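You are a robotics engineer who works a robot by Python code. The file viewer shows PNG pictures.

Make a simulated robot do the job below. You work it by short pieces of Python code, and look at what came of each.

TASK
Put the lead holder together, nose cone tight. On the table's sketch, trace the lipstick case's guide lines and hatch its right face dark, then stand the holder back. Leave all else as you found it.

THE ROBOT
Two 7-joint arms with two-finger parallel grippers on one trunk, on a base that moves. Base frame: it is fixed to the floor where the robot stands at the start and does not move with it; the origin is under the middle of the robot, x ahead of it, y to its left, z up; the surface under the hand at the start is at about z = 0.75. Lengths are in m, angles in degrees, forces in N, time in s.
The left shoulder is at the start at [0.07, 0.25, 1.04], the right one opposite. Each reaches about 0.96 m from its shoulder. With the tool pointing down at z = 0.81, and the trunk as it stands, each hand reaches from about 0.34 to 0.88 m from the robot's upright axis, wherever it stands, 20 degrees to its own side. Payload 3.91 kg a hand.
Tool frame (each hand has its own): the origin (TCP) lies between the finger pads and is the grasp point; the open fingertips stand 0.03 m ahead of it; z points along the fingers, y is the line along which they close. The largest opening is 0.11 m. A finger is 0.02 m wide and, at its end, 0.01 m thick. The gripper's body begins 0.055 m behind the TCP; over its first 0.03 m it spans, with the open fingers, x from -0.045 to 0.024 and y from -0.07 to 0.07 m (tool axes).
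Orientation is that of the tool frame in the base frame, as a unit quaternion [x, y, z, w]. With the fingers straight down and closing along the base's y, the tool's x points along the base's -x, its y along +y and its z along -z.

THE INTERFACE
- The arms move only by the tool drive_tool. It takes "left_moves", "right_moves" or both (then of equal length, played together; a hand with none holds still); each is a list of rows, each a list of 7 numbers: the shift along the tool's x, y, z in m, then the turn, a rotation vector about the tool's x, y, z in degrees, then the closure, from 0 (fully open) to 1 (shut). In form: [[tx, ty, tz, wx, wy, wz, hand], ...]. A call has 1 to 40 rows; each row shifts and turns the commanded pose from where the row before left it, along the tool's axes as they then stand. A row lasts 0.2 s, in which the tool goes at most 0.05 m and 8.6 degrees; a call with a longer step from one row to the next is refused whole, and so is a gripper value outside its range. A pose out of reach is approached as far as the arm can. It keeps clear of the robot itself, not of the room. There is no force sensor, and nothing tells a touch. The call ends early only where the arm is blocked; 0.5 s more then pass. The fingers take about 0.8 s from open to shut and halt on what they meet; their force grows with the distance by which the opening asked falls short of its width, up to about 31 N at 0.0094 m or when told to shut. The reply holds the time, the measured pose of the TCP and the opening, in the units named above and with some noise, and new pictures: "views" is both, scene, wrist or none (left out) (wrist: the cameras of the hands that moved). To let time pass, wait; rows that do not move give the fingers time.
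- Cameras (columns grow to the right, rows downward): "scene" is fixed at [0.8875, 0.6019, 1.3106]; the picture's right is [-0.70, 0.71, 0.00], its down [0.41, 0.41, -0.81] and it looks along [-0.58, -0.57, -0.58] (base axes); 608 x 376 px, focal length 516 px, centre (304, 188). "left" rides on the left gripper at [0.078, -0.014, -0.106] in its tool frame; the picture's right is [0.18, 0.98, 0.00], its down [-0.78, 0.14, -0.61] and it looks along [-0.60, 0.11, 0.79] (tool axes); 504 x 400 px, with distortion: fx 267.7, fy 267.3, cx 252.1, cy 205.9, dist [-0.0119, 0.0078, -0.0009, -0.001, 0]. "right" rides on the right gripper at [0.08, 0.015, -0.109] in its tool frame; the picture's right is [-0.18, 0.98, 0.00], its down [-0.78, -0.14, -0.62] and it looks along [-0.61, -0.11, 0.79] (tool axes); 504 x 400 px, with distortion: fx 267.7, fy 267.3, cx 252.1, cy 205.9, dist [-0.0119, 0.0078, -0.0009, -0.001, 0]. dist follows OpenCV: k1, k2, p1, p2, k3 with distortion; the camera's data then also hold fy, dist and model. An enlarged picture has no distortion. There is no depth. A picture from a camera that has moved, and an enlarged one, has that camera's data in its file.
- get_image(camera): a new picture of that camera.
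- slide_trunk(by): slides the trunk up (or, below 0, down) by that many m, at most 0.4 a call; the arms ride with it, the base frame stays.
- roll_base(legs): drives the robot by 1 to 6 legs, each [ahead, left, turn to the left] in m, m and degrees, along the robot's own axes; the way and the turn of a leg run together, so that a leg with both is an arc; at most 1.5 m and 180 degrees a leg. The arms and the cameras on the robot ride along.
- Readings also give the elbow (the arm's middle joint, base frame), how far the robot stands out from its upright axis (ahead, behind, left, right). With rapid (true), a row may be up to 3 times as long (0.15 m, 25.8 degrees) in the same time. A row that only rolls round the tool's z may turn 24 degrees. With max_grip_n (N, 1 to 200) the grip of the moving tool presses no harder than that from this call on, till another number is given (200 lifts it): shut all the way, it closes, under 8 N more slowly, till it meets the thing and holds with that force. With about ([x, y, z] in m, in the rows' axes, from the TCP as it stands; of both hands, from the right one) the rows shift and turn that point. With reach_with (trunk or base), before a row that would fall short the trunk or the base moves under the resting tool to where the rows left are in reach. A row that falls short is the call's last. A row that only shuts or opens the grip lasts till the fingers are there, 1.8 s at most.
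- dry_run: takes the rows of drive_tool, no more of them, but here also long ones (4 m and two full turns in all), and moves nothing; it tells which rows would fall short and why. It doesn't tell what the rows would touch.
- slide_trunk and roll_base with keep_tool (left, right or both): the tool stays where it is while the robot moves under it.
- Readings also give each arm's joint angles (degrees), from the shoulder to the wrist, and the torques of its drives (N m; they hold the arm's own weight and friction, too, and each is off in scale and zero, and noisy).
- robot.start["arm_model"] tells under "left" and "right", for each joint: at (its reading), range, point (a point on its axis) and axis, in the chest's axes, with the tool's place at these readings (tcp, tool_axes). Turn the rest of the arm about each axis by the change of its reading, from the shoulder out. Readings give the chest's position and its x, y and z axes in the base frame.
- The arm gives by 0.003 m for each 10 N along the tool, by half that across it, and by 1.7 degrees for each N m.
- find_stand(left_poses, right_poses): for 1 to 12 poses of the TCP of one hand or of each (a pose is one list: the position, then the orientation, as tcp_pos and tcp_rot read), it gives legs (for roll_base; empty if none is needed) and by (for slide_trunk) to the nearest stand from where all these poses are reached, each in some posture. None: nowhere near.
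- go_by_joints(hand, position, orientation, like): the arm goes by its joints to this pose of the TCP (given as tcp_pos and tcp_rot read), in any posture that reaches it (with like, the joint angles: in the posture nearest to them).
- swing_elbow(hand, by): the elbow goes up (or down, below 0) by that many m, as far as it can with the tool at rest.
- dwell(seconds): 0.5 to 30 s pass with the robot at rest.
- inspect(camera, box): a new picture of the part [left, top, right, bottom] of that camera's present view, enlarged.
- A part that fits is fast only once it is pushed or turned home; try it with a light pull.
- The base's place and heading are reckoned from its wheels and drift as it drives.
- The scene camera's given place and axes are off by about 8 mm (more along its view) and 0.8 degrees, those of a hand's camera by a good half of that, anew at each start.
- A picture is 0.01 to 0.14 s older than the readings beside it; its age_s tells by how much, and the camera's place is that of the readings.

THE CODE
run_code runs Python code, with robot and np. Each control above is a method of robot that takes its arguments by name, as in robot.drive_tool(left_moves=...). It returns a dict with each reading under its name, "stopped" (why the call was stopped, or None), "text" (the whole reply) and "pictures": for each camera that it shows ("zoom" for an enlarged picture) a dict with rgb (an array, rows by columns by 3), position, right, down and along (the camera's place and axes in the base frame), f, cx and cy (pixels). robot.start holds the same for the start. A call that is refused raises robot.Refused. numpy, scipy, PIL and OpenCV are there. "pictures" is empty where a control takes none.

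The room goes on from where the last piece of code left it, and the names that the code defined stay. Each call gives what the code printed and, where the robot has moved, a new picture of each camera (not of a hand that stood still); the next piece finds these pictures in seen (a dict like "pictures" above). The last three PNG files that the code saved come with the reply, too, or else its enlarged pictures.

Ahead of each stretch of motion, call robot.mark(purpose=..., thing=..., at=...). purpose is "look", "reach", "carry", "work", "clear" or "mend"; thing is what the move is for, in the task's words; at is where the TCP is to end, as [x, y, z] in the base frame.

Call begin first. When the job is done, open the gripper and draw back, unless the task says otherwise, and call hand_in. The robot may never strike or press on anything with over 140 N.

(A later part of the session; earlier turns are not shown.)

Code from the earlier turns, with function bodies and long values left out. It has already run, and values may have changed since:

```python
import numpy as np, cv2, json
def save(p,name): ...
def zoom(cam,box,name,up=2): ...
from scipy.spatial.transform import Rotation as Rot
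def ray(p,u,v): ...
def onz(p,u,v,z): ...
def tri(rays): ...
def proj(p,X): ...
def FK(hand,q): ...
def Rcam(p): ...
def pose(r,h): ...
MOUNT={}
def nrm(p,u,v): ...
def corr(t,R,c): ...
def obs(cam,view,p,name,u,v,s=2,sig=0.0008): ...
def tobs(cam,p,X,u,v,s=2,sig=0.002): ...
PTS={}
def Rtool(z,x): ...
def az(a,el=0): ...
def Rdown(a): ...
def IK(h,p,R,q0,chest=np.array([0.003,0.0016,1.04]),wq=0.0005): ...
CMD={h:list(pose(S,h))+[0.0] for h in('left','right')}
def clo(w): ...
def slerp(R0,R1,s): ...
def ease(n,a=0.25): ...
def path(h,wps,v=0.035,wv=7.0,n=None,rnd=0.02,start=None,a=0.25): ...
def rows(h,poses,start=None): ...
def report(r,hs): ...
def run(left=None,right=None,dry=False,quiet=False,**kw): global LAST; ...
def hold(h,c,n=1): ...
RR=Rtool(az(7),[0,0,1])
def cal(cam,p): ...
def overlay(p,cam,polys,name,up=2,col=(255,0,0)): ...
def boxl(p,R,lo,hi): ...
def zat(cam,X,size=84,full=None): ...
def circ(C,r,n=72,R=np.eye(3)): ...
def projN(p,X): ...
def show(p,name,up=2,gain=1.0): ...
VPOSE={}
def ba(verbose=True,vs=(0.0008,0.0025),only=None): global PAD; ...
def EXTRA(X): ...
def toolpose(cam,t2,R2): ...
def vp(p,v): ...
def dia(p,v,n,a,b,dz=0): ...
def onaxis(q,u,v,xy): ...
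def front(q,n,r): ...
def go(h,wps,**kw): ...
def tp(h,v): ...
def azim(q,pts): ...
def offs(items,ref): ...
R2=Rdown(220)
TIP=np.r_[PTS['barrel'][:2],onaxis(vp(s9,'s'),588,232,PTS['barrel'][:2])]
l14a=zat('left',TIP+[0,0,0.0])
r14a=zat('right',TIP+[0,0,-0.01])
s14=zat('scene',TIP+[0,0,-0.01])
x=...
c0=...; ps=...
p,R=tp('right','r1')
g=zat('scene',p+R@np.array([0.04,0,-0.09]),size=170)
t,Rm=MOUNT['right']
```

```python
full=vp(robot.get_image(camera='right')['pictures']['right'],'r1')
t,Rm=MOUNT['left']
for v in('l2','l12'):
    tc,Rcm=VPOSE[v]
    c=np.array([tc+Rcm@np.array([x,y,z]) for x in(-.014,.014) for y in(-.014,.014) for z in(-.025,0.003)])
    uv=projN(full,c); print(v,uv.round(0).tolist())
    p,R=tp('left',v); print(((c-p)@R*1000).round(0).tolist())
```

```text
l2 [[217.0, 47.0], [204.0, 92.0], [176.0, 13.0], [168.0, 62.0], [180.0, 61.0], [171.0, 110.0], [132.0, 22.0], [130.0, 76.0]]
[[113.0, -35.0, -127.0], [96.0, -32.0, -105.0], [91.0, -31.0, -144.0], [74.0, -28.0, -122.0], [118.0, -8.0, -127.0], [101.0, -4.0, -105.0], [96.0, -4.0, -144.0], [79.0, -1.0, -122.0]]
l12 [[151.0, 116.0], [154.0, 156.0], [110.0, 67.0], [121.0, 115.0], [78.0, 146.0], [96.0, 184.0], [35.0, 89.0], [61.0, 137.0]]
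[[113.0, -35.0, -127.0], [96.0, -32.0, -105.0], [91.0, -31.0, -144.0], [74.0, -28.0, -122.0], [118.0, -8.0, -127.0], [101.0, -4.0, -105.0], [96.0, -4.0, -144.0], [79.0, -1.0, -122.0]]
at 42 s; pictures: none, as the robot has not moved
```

```python
robot.mark(purpose='clear',thing='collet',at=[0.585,0.11,0.955])
cw=clo(0.027); c0=CMD['left'][0]
run([[c0,R2,cw]],quiet=True)
R3=Rdown(230)
gn=np.r_[PTS['cone'][:2],0.7985]+[-0.0003,0.0008,-0.0007]
robot.mark(purpose='reach',thing='nose cone',at=[float(x) for x in gn])
ps=go('left',[(np.r_[c0[:2],0.955],R2,cw),(np.array([0.584,0.15,0.955]),R2,cw),(gn+[0,0,0.10],R3,cw),(gn+[0,0,0.025],R3,cw),(gn,R3,cw,0.012)],v=0.028)
print(np.array([x[0] for x in ps]))
r=run(ps,views='both')
l16a=robot.inspect(camera='left',box=[190,135,320,238])['pictures']['zoom']; show(l16a,'z1.png',gain=1.5)
l16b=robot.inspect(camera='left',box=[130,40,410,262])['pictures']['zoom']; show(l16b,'z2.png',gain=1.3)
s16=zat('scene',PTS['cone']+[0,0,-0.01]); show(s16,'z3.png',gain=1.4)
```

```text
[[0.5854 0.1098 0.9036]
 [0.5854 0.1098 0.9199]
 [0.5854 0.1098 0.9435]
 [0.5849 0.1245 0.955 ]
 [0.584  0.1494 0.9527]
 [0.5834 0.1656 0.9331]
 [0.5827 0.1809 0.9118]
 [0.5823 0.1908 0.8888]
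 [0.5823 0.1909 0.8626]
 [0.5823 0.1909 0.8364]
 [0.5823 0.1909 0.8174]
 [0.5823 0.1909 0.8073]
 [0.5823 0.1909 0.8003]
 [0.5823 0.1909 0.7978]]
left p [0.5817 0.191  0.7978] err mm [-0.6  0.1  0. ] deg [0.06 0.15 0.05] w 0.0274 
   q [83.1, 41.9, -86.5, 102.7, 84.5, -90.1, 110.7] tau [23.36, 0.61, 10.99, 1.06, 0.01, 0.19, 0.02] elb [0.3758, 0.5009, 0.993]
t 45.6 stopped None chest [0.0045, 0.0009, 1.0273]
at 46 s; pictures: scene, right, left, z1.png, z2.png, z3.png
```

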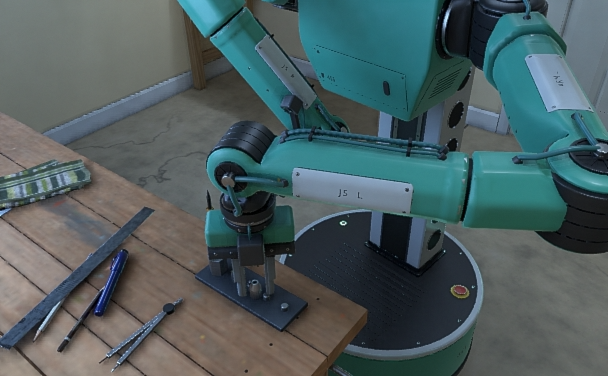

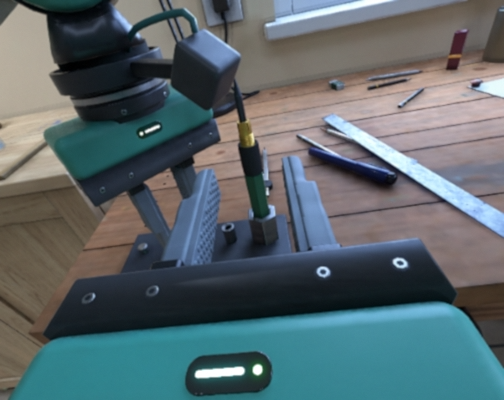

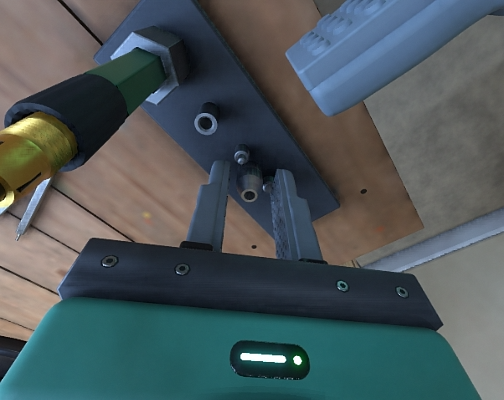

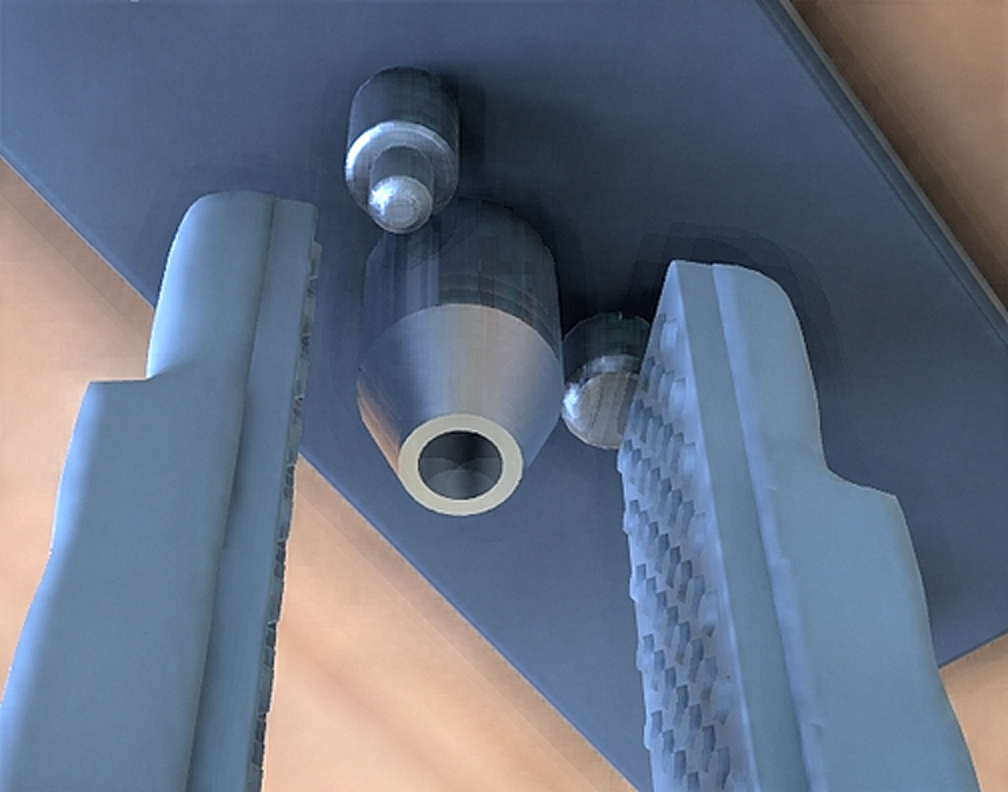

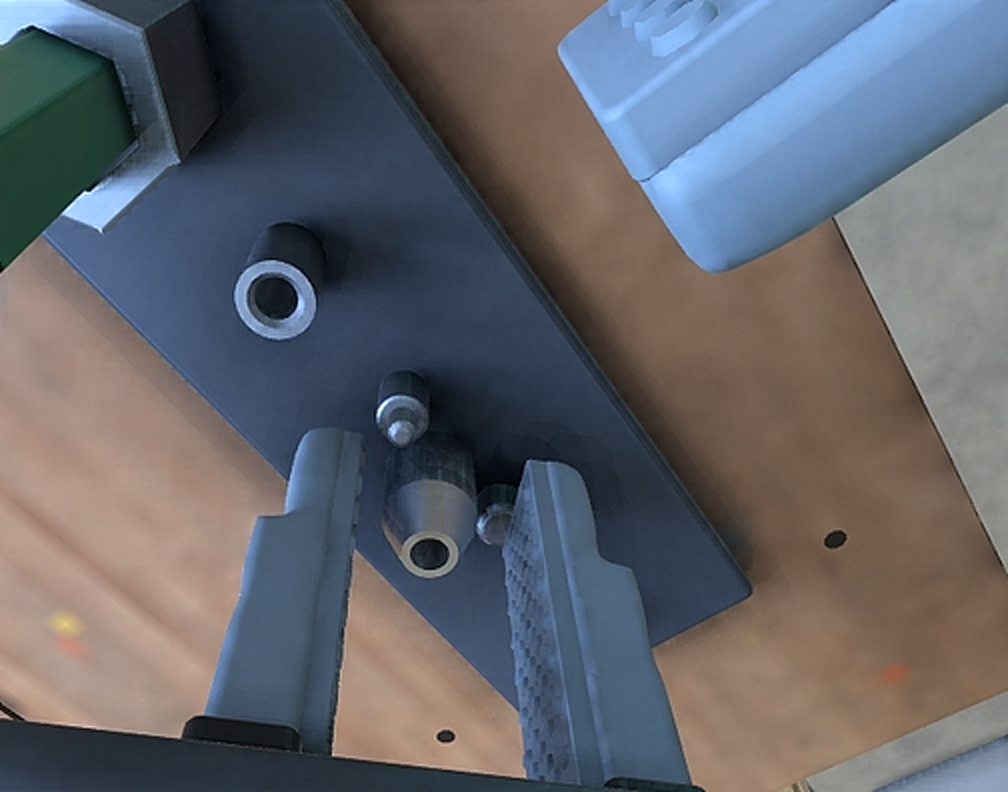

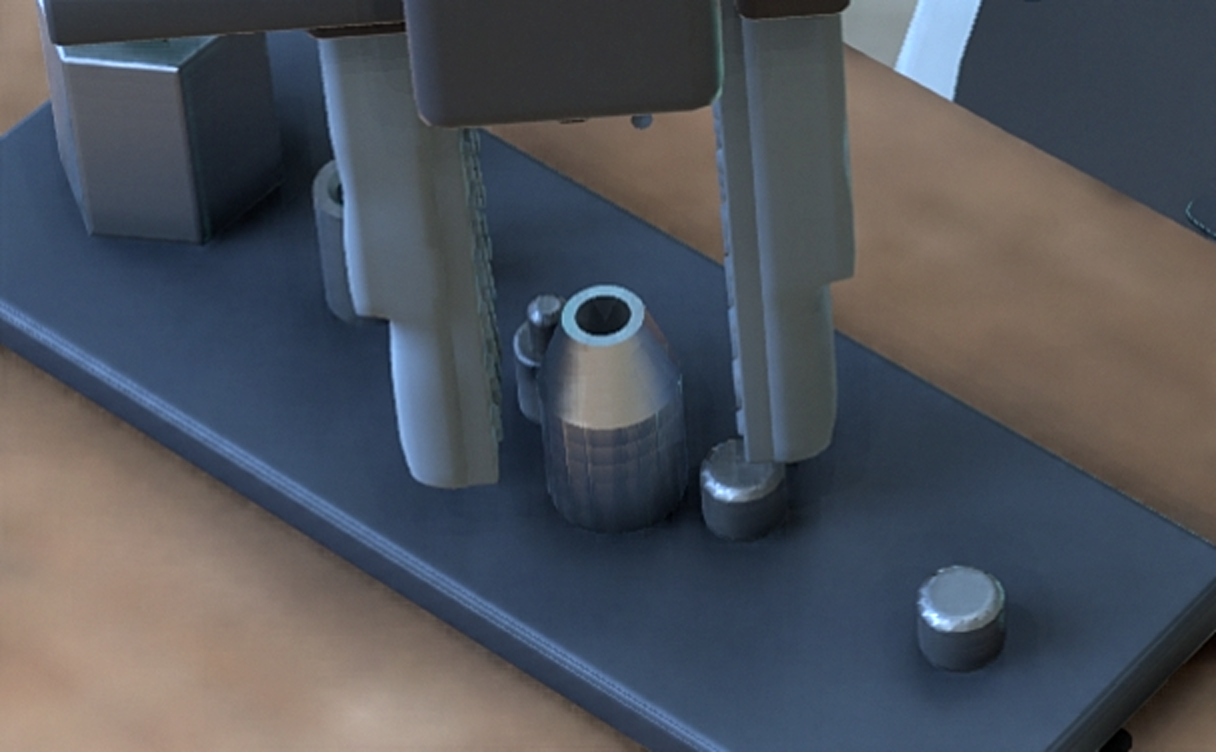

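```python
for n,a in dict(cone=(460,465),pin=(399,207)).items(): obs('left','l16',l16a,n,*a)
for n,a in dict(lsock=(275,299),nail1=(835,539),nail3=(446,736),h127=(181,163),h187=(142,29)).items(): obs('left','l16',l16b,n,*a,sig=0.0013)
ba(only=['cone'])
p,R=tp('left','l16'); print(p,(p-CMD['left'][0])*1000,np.degrees(Rot.from_matrix(R@CMD['left'][1].T).as_rotvec()))
for n in('cone','pin','pegB'): print(n,1000*R.T@(PTS[n]-p))
```

```text
left [0.13 0.09 0.34] [ -0.37  -3.3  -14.75] sd [0.14 0.13 0.12] [0.41 0.5  0.72]
right [-0.2   0.23 -0.16] [ 0.07 -4.09 -5.74] sd [0.19 0.16 0.13] [0.51 0.66 0.72]
scene [ 0.01 -0.55  0.4 ] [-2.57  1.08 -2.51] sd [0.38 0.32 0.21] [4.16 4.96 3.13]
pad [0.0123 0.9405 0.1055]
cone [0.5828 0.1899 0.7862] [0.45 0.49 0.86]
worst [('left', 'tool', [-0.17, 0.73]), ('l6', 'collet', [-0.64, 0.14]), ('s', 'h307', [-0.1, -0.61]), ('left', 'tool', [-0.36, -0.39]), ('left', 'tool', [0.51, -0.02]), ('right', 'tool', [-0.08, -0.48]), ('left', 'tool', [-0.44, -0.15]), ('right', 'tool', [-0.26, -0.39])]
views {'l0': ([-0.06, -0.02, -0.02], [0.05, -0.29, 0.15]), 'l1': ([-0.04, -0.07, 0.01], [0.93, -0.56, 1.06]), 'l11': ([0.01, 0.06, 0.11], [-0.72, 0.69, -0.13]), 'l12': ([-0.04, -0.03, -0.04], [0.46, -0.44, -0.15]), 'l16': ([0.12, 0.02, -0.01], [-0.91, 1.17, 0.26]), 'l2': ([-0.02, 0.01, 0.03], [0.36, 1.13, -0.54]), 'l3': ([-0.03, 0.0, -0.04], [0.19, -0.33, -0.11]), 'l6': ([0.02, 0.01, 0.02], [-0.15, -0.38, -0.38]), 'l7': ([0.03, 0.1, 0.04], [-0.8, -0.27, -0.22]), 'r0': ([0.03, -0.08, -0.02], [0.16, 0.33, 0.15]), 'r1': ([-0.08, -0.02, -0.09], [0.31, -0.66, 0.06])}
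[0.5815 0.1901 0.7985] [-0.8143 -0.7999  0.7203] [ 0.1365  0.0328 -0.1424]
cone [-0.6976 -1.1093 12.3607]
pin [13.5413 -8.3935 24.9824]
pegB [-6.5238 13.8492 32.6647]
at 46 s; pictures: none, as the robot has not moved
```

```python
g=CMD['left'][0]+R@np.array([-0.0007,-0.0012,0.0006])
r=run([[g,R3,cw],[g,R3,cw],[g,R3,1.0]],max_grip_n=20)
l17a=robot.inspect(camera='left',box=[190,135,320,238])['pictures']['zoom']; show(l17a,'z1.png',gain=1.5)
s17=zat('scene',PTS['cone']+[0,0,-0.01]); show(s17,'z3.png',gain=1.4)
```

```text
left p [0.583  0.1897 0.7967] err mm [-0.7 -1.  -0.5] deg [-0.05  0.1   0.05] w 0.0156 
   q [83.0, 41.7, -86.4, 102.3, 84.6, -90.0, 110.4] tau [22.65, 0.17, 10.52, 1.31, 0.18, -0.04, -0.1] elb [0.3811, 0.5005, 0.9896]
t 46.8 stopped None chest [0.0045, 0.0009, 1.0273]
at 47 s; pictures: scene, right, left, z1.png, z3.png
```

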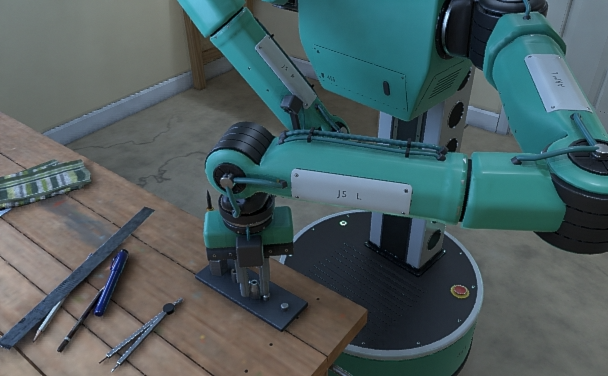

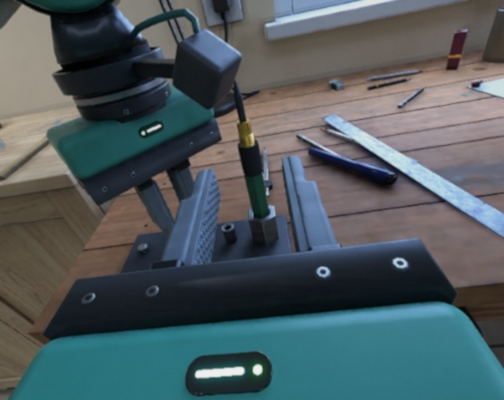

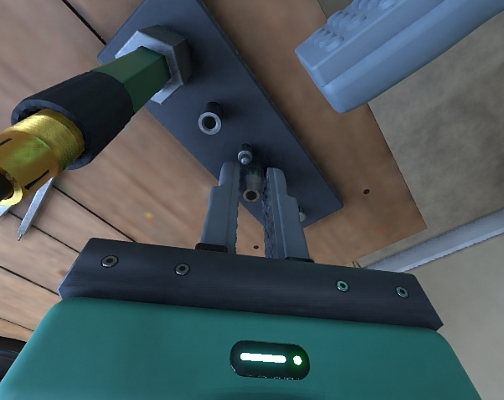

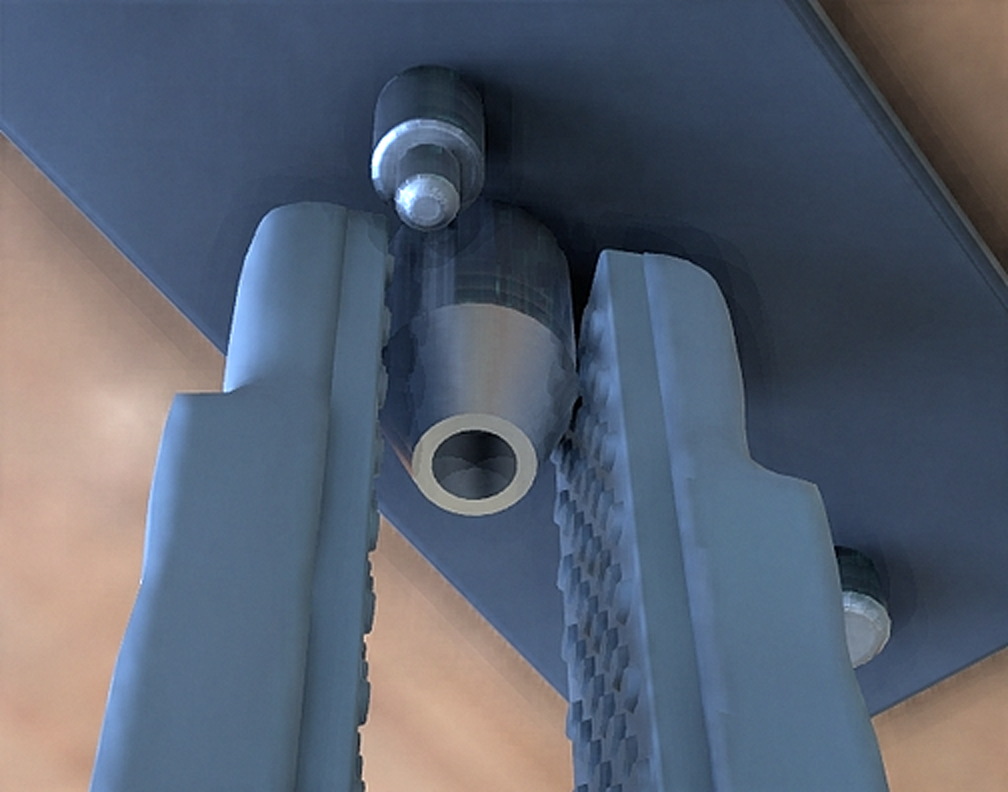

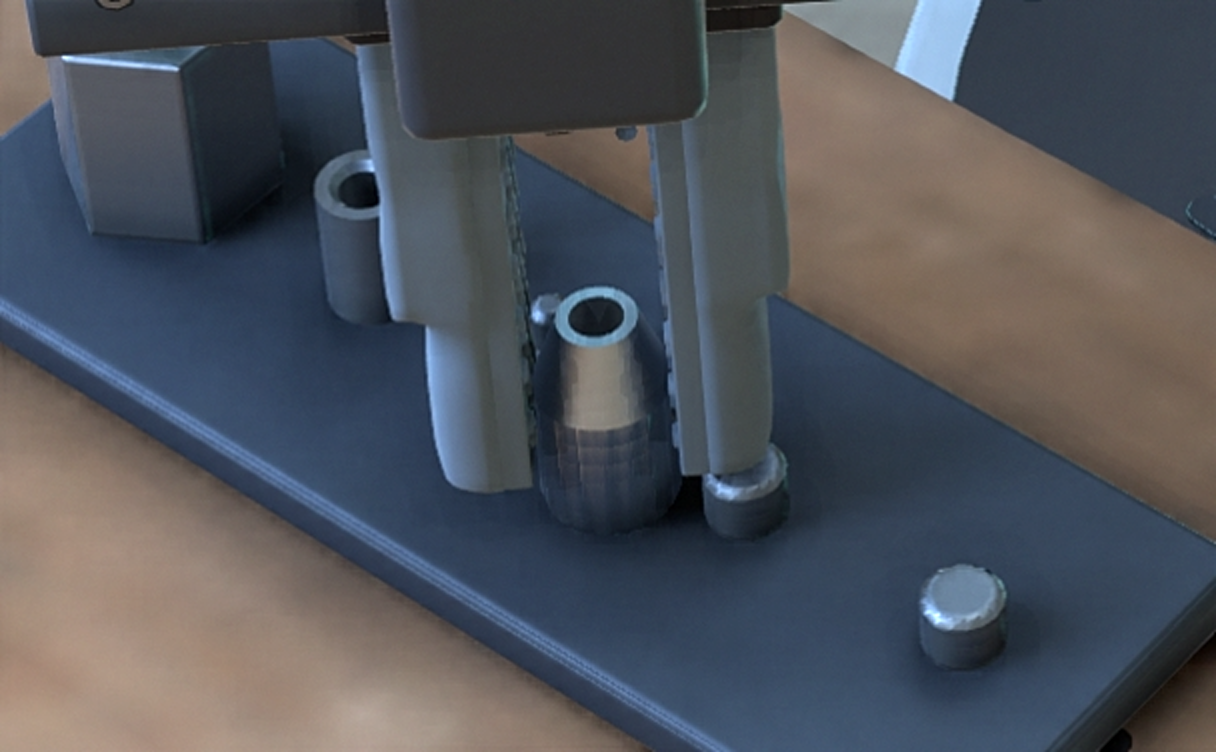

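```python
obs('left','l17',l17a,'cone_h',474,465); obs('left','l17',l17a,'pin',427,204); obs('scene','s',s17,'cone_h',596,316); PTS['cone_h']=PTS['cone'].copy()
ba(verbose=False)
p,R=tp('left','l17'); HN=R.T@(PTS['cone_h']-p); print(HN*1000,PTS['cone_h'],(p-CMD['left'][0])*1000)
R4=Rdown(276)
goal=np.array([0.5866,0.1103,TIP[2]+HN[2]+0.0276-0.001])-HN[0]*az(276)
robot.mark(purpose='carry',thing='nose cone over the lead onto the thread',at=[float(goal[0]),float(goal[1]),0.905])
c0=CMD['left'][0]
ps=go('left',[(c0+[0,0,0.015],R3,1.0,0.012),(c0+[0,0,0.08],R3,1.0),(goal+[0,0.05,0.018],Rdown(255),1.0),(goal+[0,0,0.018],R4,1.0),(goal+[0,0,-0.006],R4,1.0,0.009)],v=0.028)
pr,Rr=tp('right','r1'); offR=pr-CMD['right'][0]; print('offR',offR)
gR=np.r_[PTS['barrel'][:2],0.822]-0.010*az(7)-offR
cr=clo(0.032)
pr_=go('right',[(gR-0.05*az(7)+[0,0,0.008],RR,cr),(gR,RR,cr,0.012)],v=0.015)
pr_=hold('right',CMD['right'][2],max(0,len(ps)-len(pr_)))+pr_
print(len(ps),len(pr_)); print(np.array([x[0] for x in ps]))
r=run(ps,pr_,dry=True)
```

```text
[ 0.0537 -0.1596 11.5056] [0.5838 0.1894 0.7863] [ 0.0313 -1.1219  0.5946]
offR [-0.0027 -0.0017 -0.0002]
16 16
[[0.5837 0.1907 0.7995]
 [0.5837 0.1907 0.806 ]
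 [0.5837 0.1907 0.8206]
 [0.5837 0.1907 0.8472]
 [0.5837 0.1902 0.8744]
 [0.5844 0.1832 0.8984]
 [0.5852 0.1749 0.922 ]
 [0.586  0.1666 0.9455]
 [0.5866 0.1563 0.9629]
 [0.5866 0.1401 0.9633]
 [0.5866 0.1239 0.9633]
 [0.5866 0.1108 0.9615]
 [0.5866 0.1104 0.9532]
 [0.5866 0.1104 0.9459]
 [0.5866 0.1104 0.941 ]
 [0.5866 0.1104 0.9393]]
16 rows; every row is in reach
at 47 s; pictures: scene
```

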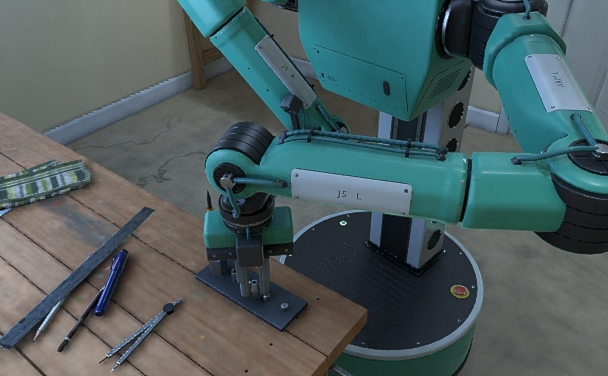

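```python
r=run(ps,pr_,views='both')
l18a=zat('left',TIP+[0,0,-0.01],size=110); show(l18a,'z1.png',gain=1.4)
r18a=robot.inspect(camera='right',box=[160,0,330,135])['pictures']['zoom']; show(r18a,'z2.png',gain=1.2)
s18=zat('scene',TIP+[0,0,-0.015]); show(s18,'z3.png',gain=1.4)
```

```text
left p [0.5868 0.1106 0.9394] err mm [0.2 0.2 0.1] deg [-0.02  0.32 -0.16] w 0.0157 
   q [98.6, 30.9, -86.2, 96.8, 98.4, -97.3, 162.6] tau [24.95, -0.82, 11.11, -1.08, 0.14, 0.0, -0.06] elb [0.4187, 0.4358, 1.0844]
right p [0.5794 0.1105 0.8207] err mm [-0.7  0.  -1.5] deg [-0.09  0.08 -0.11] w 0.0319 
   q [96.1, -6.3, -128.1, 104.2, 4.3, -100.1, -50.3] tau [21.66, 0.27, 8.07, -2.5, -0.55, -0.47, -0.1] elb [0.462, -0.1909, 1.059]
t 50.5 stopped None chest [0.0038, 0.0016, 1.0279]
at 50 s; pictures: scene, right, left, z1.png, z2.png, z3.png
```

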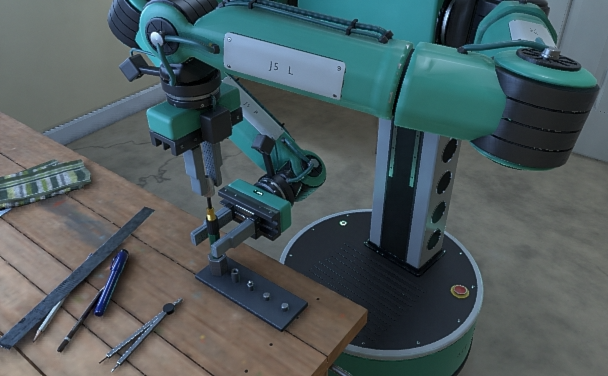

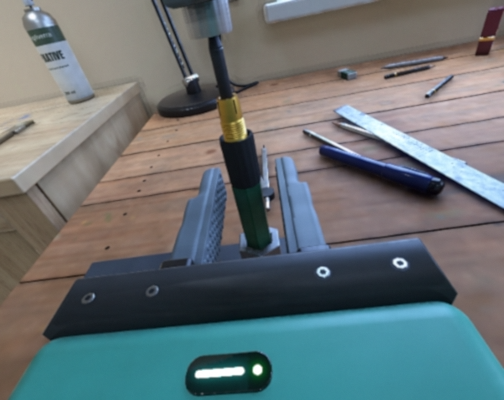

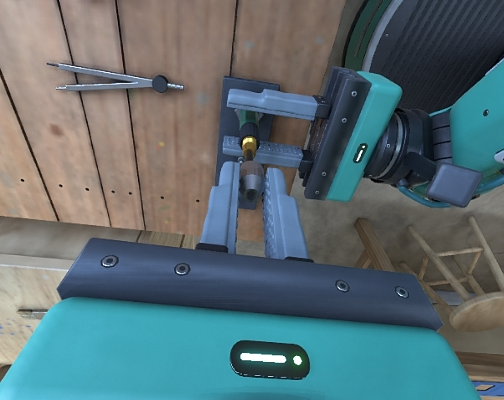

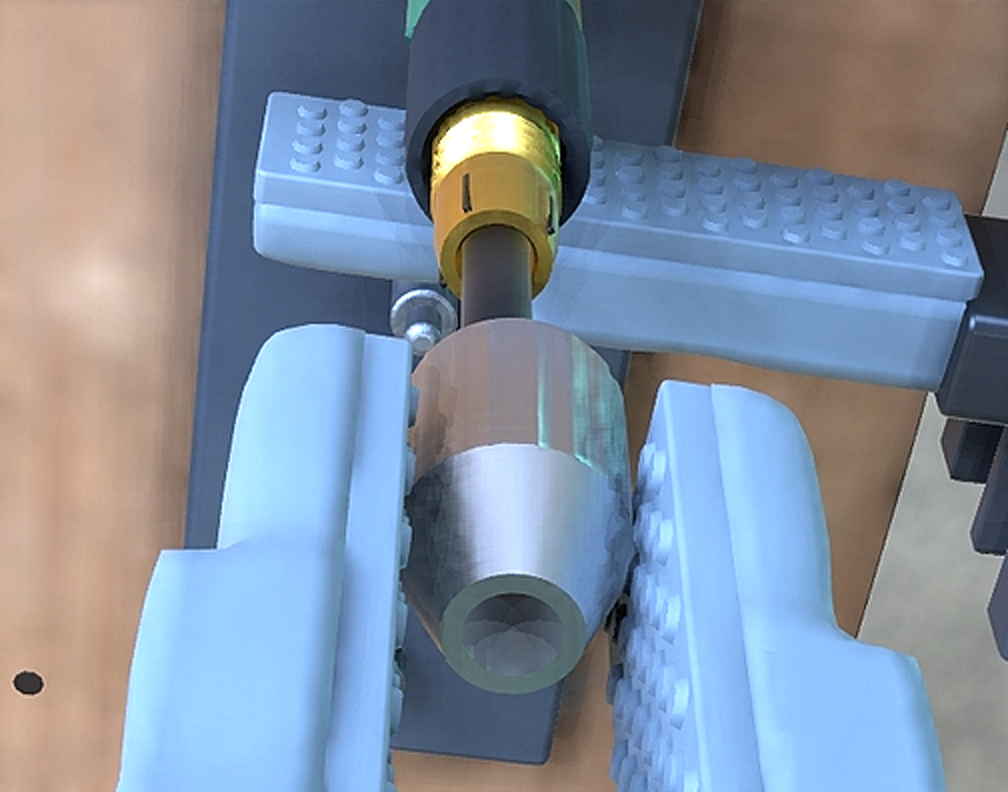

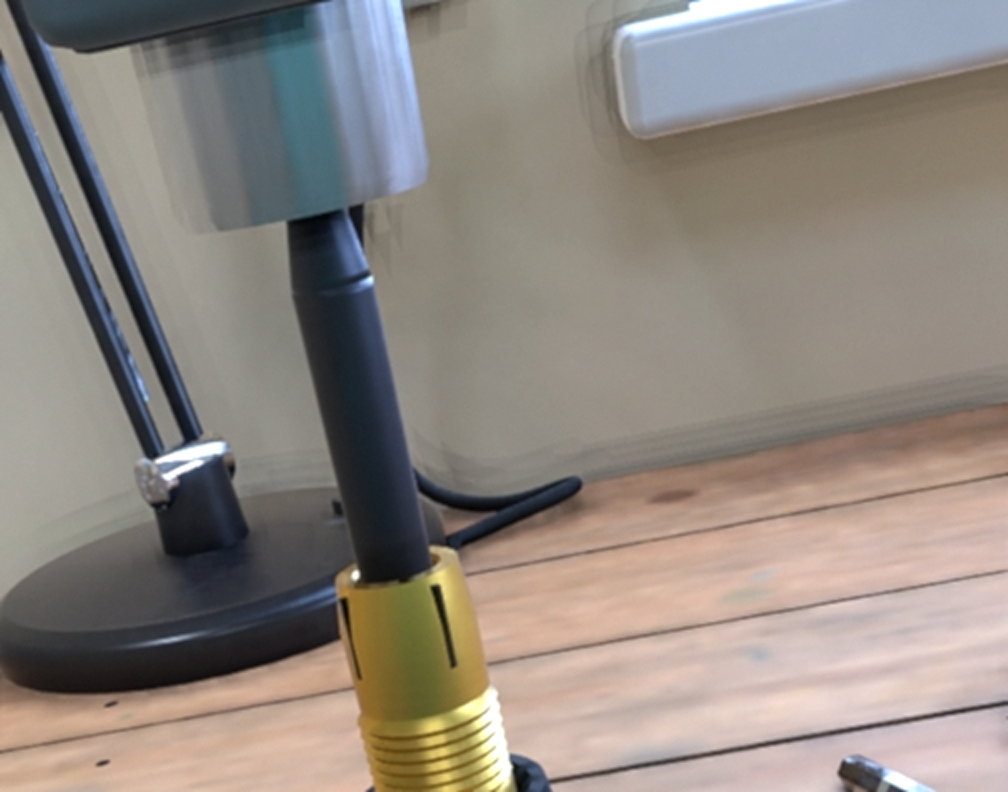

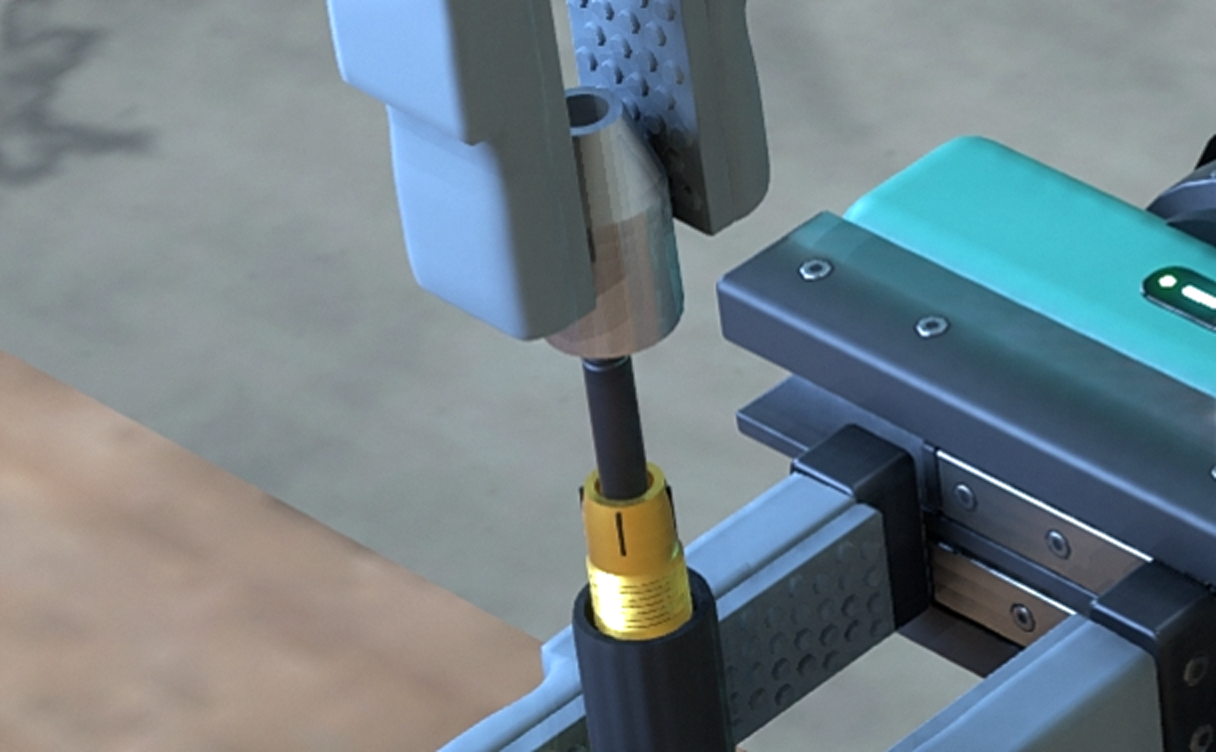

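```python
x=offs([(cal('right',r18a),[(178,215),(428,165)],[(296,310),(378,300)]),(vp(s18,'s'),[(586,110),(586,110)],[(586,400),(636,395)]),(cal('left',l18a),[(514,633),(514,633)],[(462,270),(531,270)])],TIP)
print('cone foot',onaxis(cal('right',r18a),305,205,TIP[:2]),'collet top',onaxis(cal('right',r18a),396,566,TIP[:2]))
r18b=robot.inspect(camera='right',box=[175,135,330,258])['pictures']['zoom']; show(r18b,'z2.png',gain=1.3)
```

```text
dir [-0.2557  0.9667] off mm 0.5 dias 16.4 5.5
 dir [ 0.8507 -0.5257] off mm -1.88 dias 0.0 5.6
 dir [-0.9616 -0.2745] off mm 1.03 dias 0.0 5.6
offset mm [-1.4764  0.4335]
cone foot 0.9004258563156112 collet top 0.8773764789634644
at 50 s; pictures: z2.png
```

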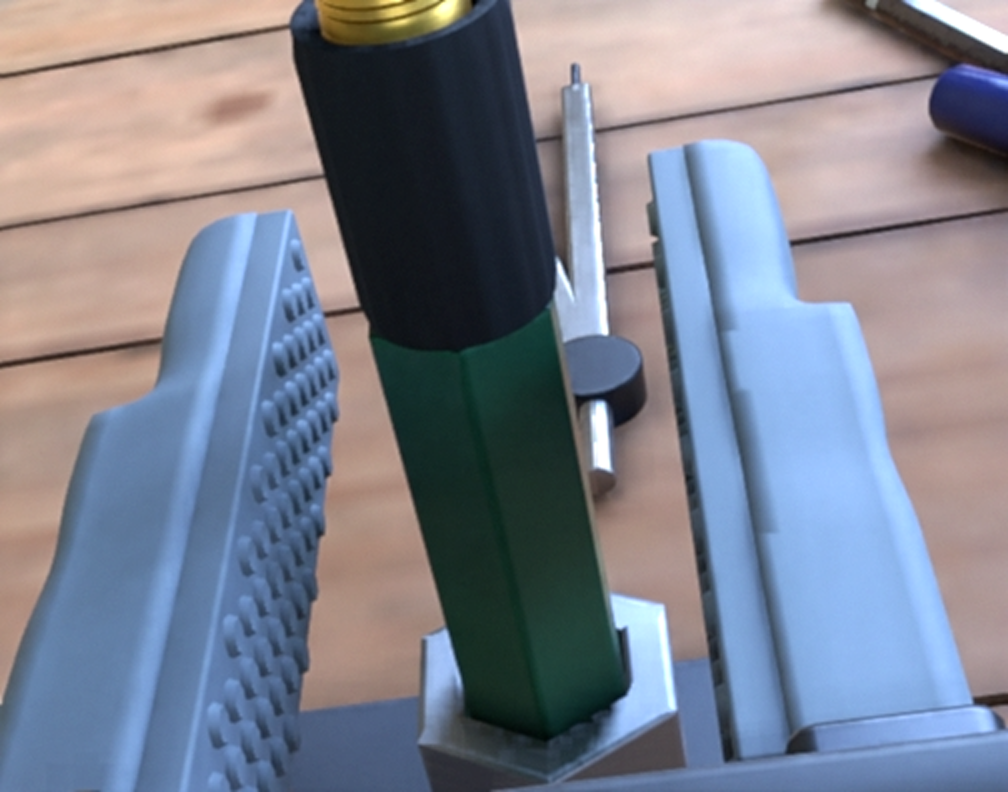

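```python
for n,a in dict(g187=(463,349),g127=(370,336),g247=(551,305),h187=(550,781),h127=(418,743),h247=(676,715),h307=(665,603)).items(): obs('right','r18',r18b,n,*a,sig=0.002)
w=0.016; tobs('right',r18b,[.01,-w,.03],292,210);tobs('right',r18b,[.01,w,.03],648,154)
ba(only=['barrel','g187','h187'])
pr,Rr=tp('right','r18'); print(pr,(pr-CMD['right'][0])*1000,np.degrees(Rot.from_matrix(Rr@CMD['right'][1].T).as_rotvec()))
for n,X in(('top',PTS['barrel']),('g',(PTS['g127']+PTS['g307'])/2),('g187',PTS['g187']),('h',(PTS['h127']+PTS['h307'])/2),('h187',PTS['h187'])): print(n,1000*Rr.T@(X-pr))
for a,b in(('h187','h127'),('h247','h187'),('h247','h307'),('h247','h127'),('h307','h127')):
    d=PTS[b]-PTS[a]; print(a,b,np.degrees(np.arctan2(d[1],d[0]))%30)
```

```text
left [0.13 0.1  0.34] [ -0.38  -3.26 -14.62] sd [0.14 0.12 0.12] [0.4  0.46 0.64]
right [-0.18  0.23 -0.18] [ 0.08 -4.02 -5.67] sd [0.19 0.15 0.13] [0.47 0.62 0.67]
scene [ 0.   -0.55  0.4 ] [-2.59  1.06 -2.49] sd [0.38 0.32 0.2 ] [4.16 4.95 3.12]
pad [-0.0066  0.8946  0.017 ]
barrel [0.5874 0.1101 0.867 ] [0.47 0.4  0.66]
g187 [0.5792 0.1091 0.8332] [0.5  0.42 0.73]
h187 [0.5733 0.1083 0.788 ] [0.49 0.41 0.87]
worst [('left', 'tool', [-0.16, 0.72]), ('l6', 'collet', [-0.64, 0.14]), ('s', 'h307', [-0.08, -0.63]), ('left', 'tool', [-0.38, -0.41]), ('left', 'tool', [0.53, -0.02]), ('right', 'tool', [-0.07, -0.5]), ('left', 'tool', [-0.47, -0.16]), ('right', 'tool', [-0.27, -0.38])]
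views {'l0': ([-0.06, -0.02, -0.03], [0.03, -0.3, 0.15]), 'l1': ([-0.04, -0.07, 0.01], [0.93, -0.56, 1.07]), 'l11': ([0.01, 0.06, 0.11], [-0.74, 0.7, -0.11]), 'l12': ([-0.04, -0.03, -0.04], [0.45, -0.42, -0.14]), 'l16': ([0.12, 0.02, -0.01], [-0.9, 1.2, 0.25]), 'l17': ([0.05, -0.0, 0.02], [-0.08, 0.53, 0.22]), 'l2': ([-0.02, 0.02, 0.03], [0.36, 1.13, -0.52]), 'l3': ([-0.03, 0.0, -0.03], [0.21, -0.33, -0.13]), 'l6': ([0.02, 0.01, 0.02], [-0.14, -0.35, -0.38]), 'l7': ([0.03, 0.1, 0.04], [-0.78, -0.25, -0.23]), 'r0': ([0.04, -0.08, -0.03], [0.18, 0.43, 0.09]), 'r1': ([-0.05, -0.02, -0.08], [0.28, -0.63, 0.16]), 'r18': ([-0.09, -0.0, -0.05], [0.07, -0.8, -0.3])}
[0.578 0.109 0.822] [-2.0812 -1.4991 -0.156 ] [-0.1677  0.2123 -0.0252]
top [45.0274  0.1313  9.259 ]
g [11.0584 -0.0756  9.4236]
g187 [11.1514  0.0289  1.0848]
h [-34.0383  -0.1586   9.6164]
h187 [-34.03     0.0568  -4.6332]
h187 h127 7.740248725256066
h247 h187 8.83579953061178
h247 h307 6.266651000262867
h247 h127 7.9326325754392855
h307 h127 6.374479738541638
at 50 s; pictures: none, as the robot has not moved
```

```python
c0=CMD['left'][0]; g=c0+[-0.8*x[0],-0.8*x[1],-0.002]
ps=[[g,R4,1.0]]+[[g+[0,0,-z],R4,1.0] for z in (0.005,0.010,0.015,0.019,0.022,0.024)]
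r=run(ps,hold('right',1.0,1),views='both',max_grip_n=200)
l19a=zat('left',PTS['barrel']+[0,0,0.015],size=110); show(l19a,'z1.png',gain=1.4)
r19a=robot.inspect(camera='right',box=[170,50,290,145])['pictures']['zoom']; show(r19a,'z2.png',gain=1.2)
s19=zat('scene',TIP+[0,0,-0.025]); show(s19,'z3.png',gain=1.4)
```

```text
left p [0.5875 0.1082 0.9148] err mm [-0.3 -1.8  1.5] deg [ 0.06  0.41 -0.16] w 0.0155 
   q [96.5, 31.0, -87.0, 97.3, 96.4, -95.6, 162.7] tau [24.44, -2.16, 10.41, -0.22, 0.1, 0.1, 0.04] elb [0.4201, 0.4383, 1.0674]
right p [0.5797 0.1107 0.8205] err mm [-0.4  0.2 -1.7] deg [-0.09  0.08 -0.11] w 0.0139 
   q [96.1, -6.3, -128.1, 104.2, 4.4, -100.0, -50.3] tau [21.36, 0.5, 8.77, -2.87, -0.84, -0.73, -0.11] elb [0.462, -0.1909, 1.059]
t 52.1 stopped None chest [0.004, 0.0018, 1.0278]
at 52 s; pictures: scene, right, left, z1.png, z2.png, z3.png
```

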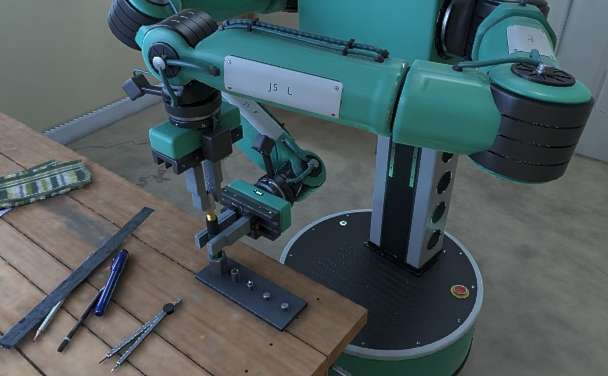

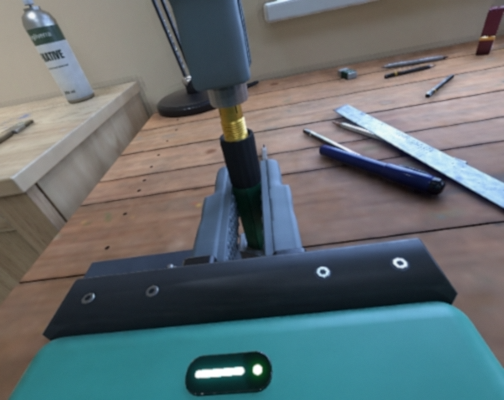

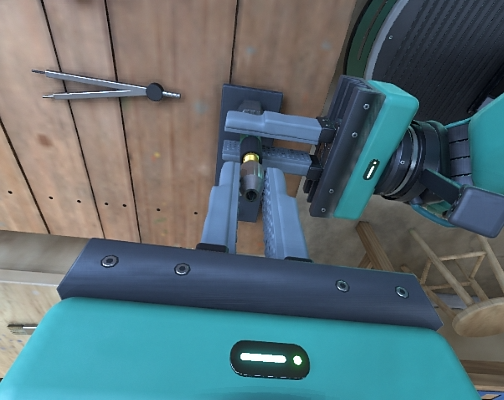

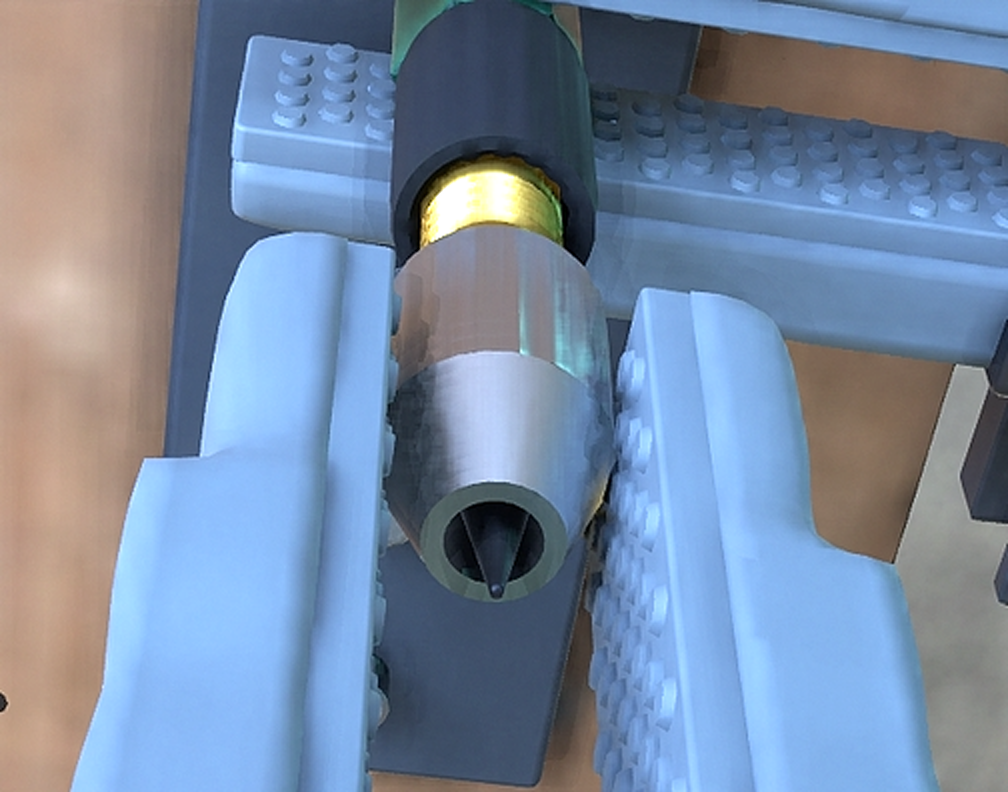

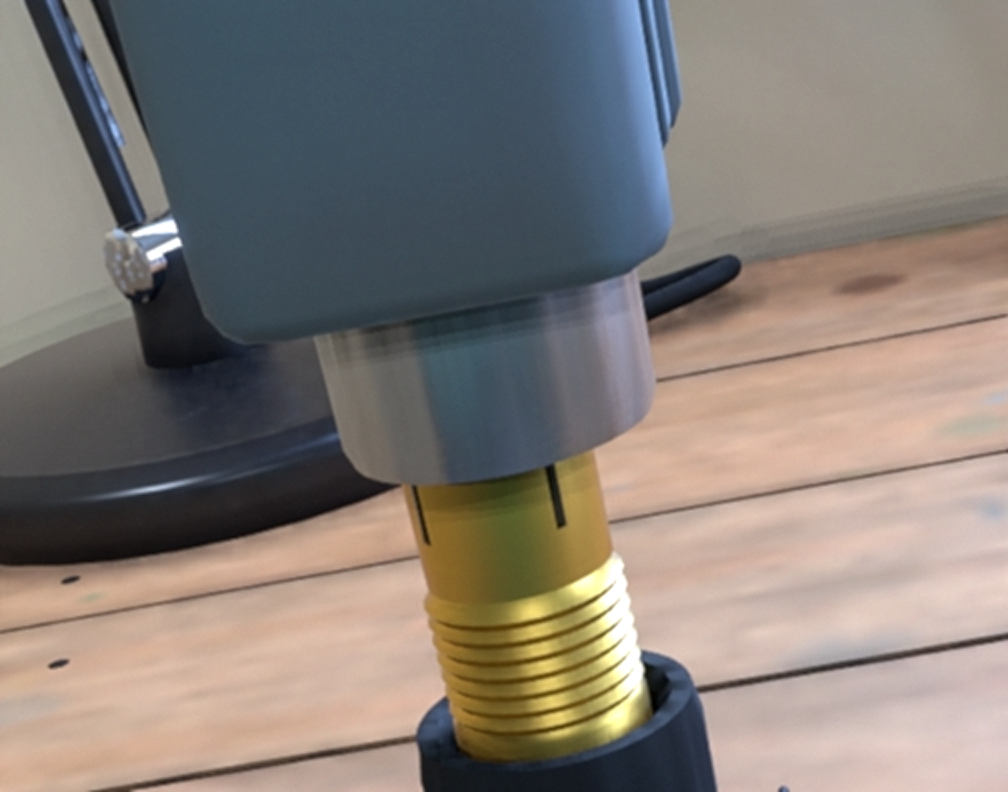

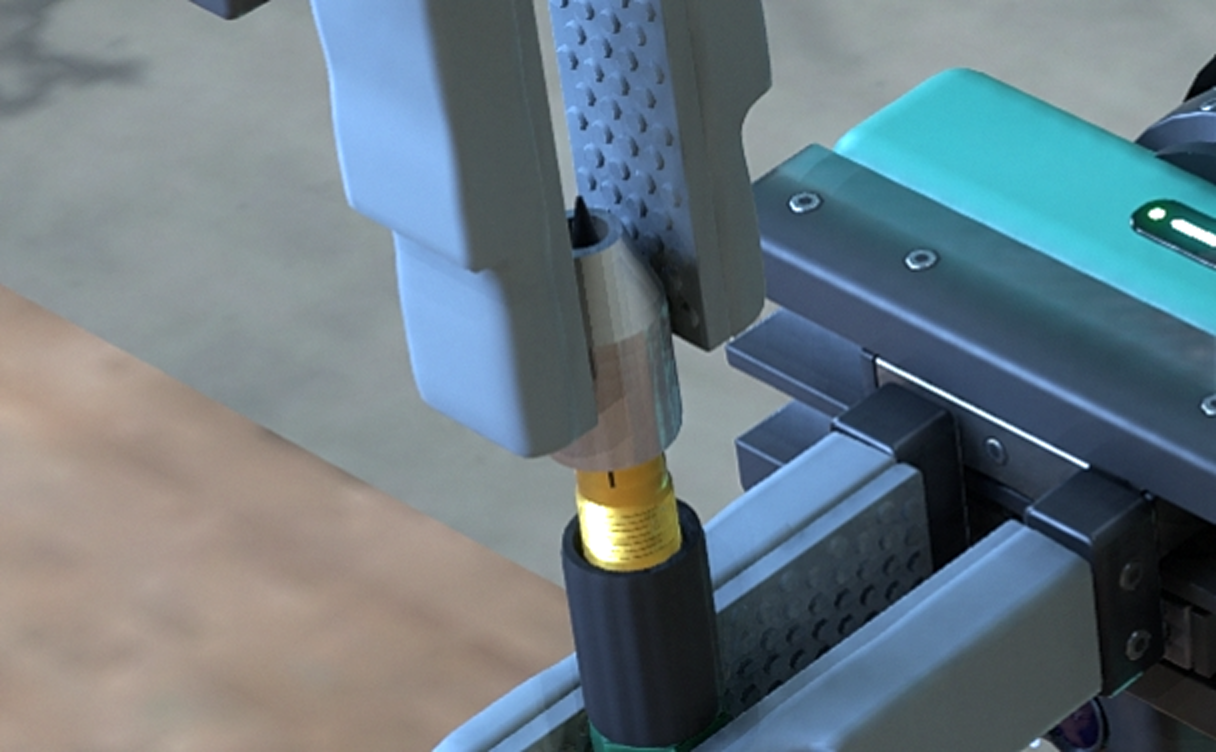

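```python
def footz(name=None):
    z=robot.inspect(camera='right',box=[170,60,290,155])['pictures']['zoom']; q=vp(z,'r18'); im=np.asarray(z['rgb']).astype(float)
    if name: show(z,name,gain=1.3)
    f=front(q,'barrel',0.0055); zs=np.arange(0.880,0.855,-0.00005)
    uv=projN(q,np.c_[np.tile(f,(len(zs),1)),zs]); 
    c=np.array([cv2.getRectSubPix(im.astype(np.float32),(9,1),(float(u),float(v))).mean((0,1)) for u,v in uv])
    gold=(c[:,0]+c[:,1])/2/(c[:,2]+8)>1.5
    if not gold.any(): return None
    i=np.argmax(gold); j=len(gold)-1-np.argmax(gold[::-1])
    def h(k,rr): return onaxis(q,uv[k,0]*2,uv[k,1]*2,front(q,'barrel',rr))
    return round(h(i,0.0082),5),round(h(j,0.0065),5)
print(footz())
c0=CMD['left'][0]
r=run([[c0+[0,0,-z],R4,1.0] for z in (0.002,0.005,0.008,0.010,0.011)],views='both')
print(footz('z1.png'))
```

```text
(np.float64(0.87448), np.float64(0.85914))
left p [0.5878 0.1093 0.9033] err mm [ 0.  -0.7  1. ] deg [-0.02  0.32  0.  ] w 0.0154 
   q [95.5, 31.2, -87.4, 97.7, 95.5, -94.8, 162.8] tau [24.26, -1.75, 10.26, 0.12, 0.09, 0.16, 0.09] elb [0.4218, 0.4414, 1.0599]
t 53.4 stopped None chest [0.004, 0.0018, 1.0278]
(np.float64(0.86359), np.float64(0.85914))
at 53 s; pictures: scene, right, left, z1.png
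```

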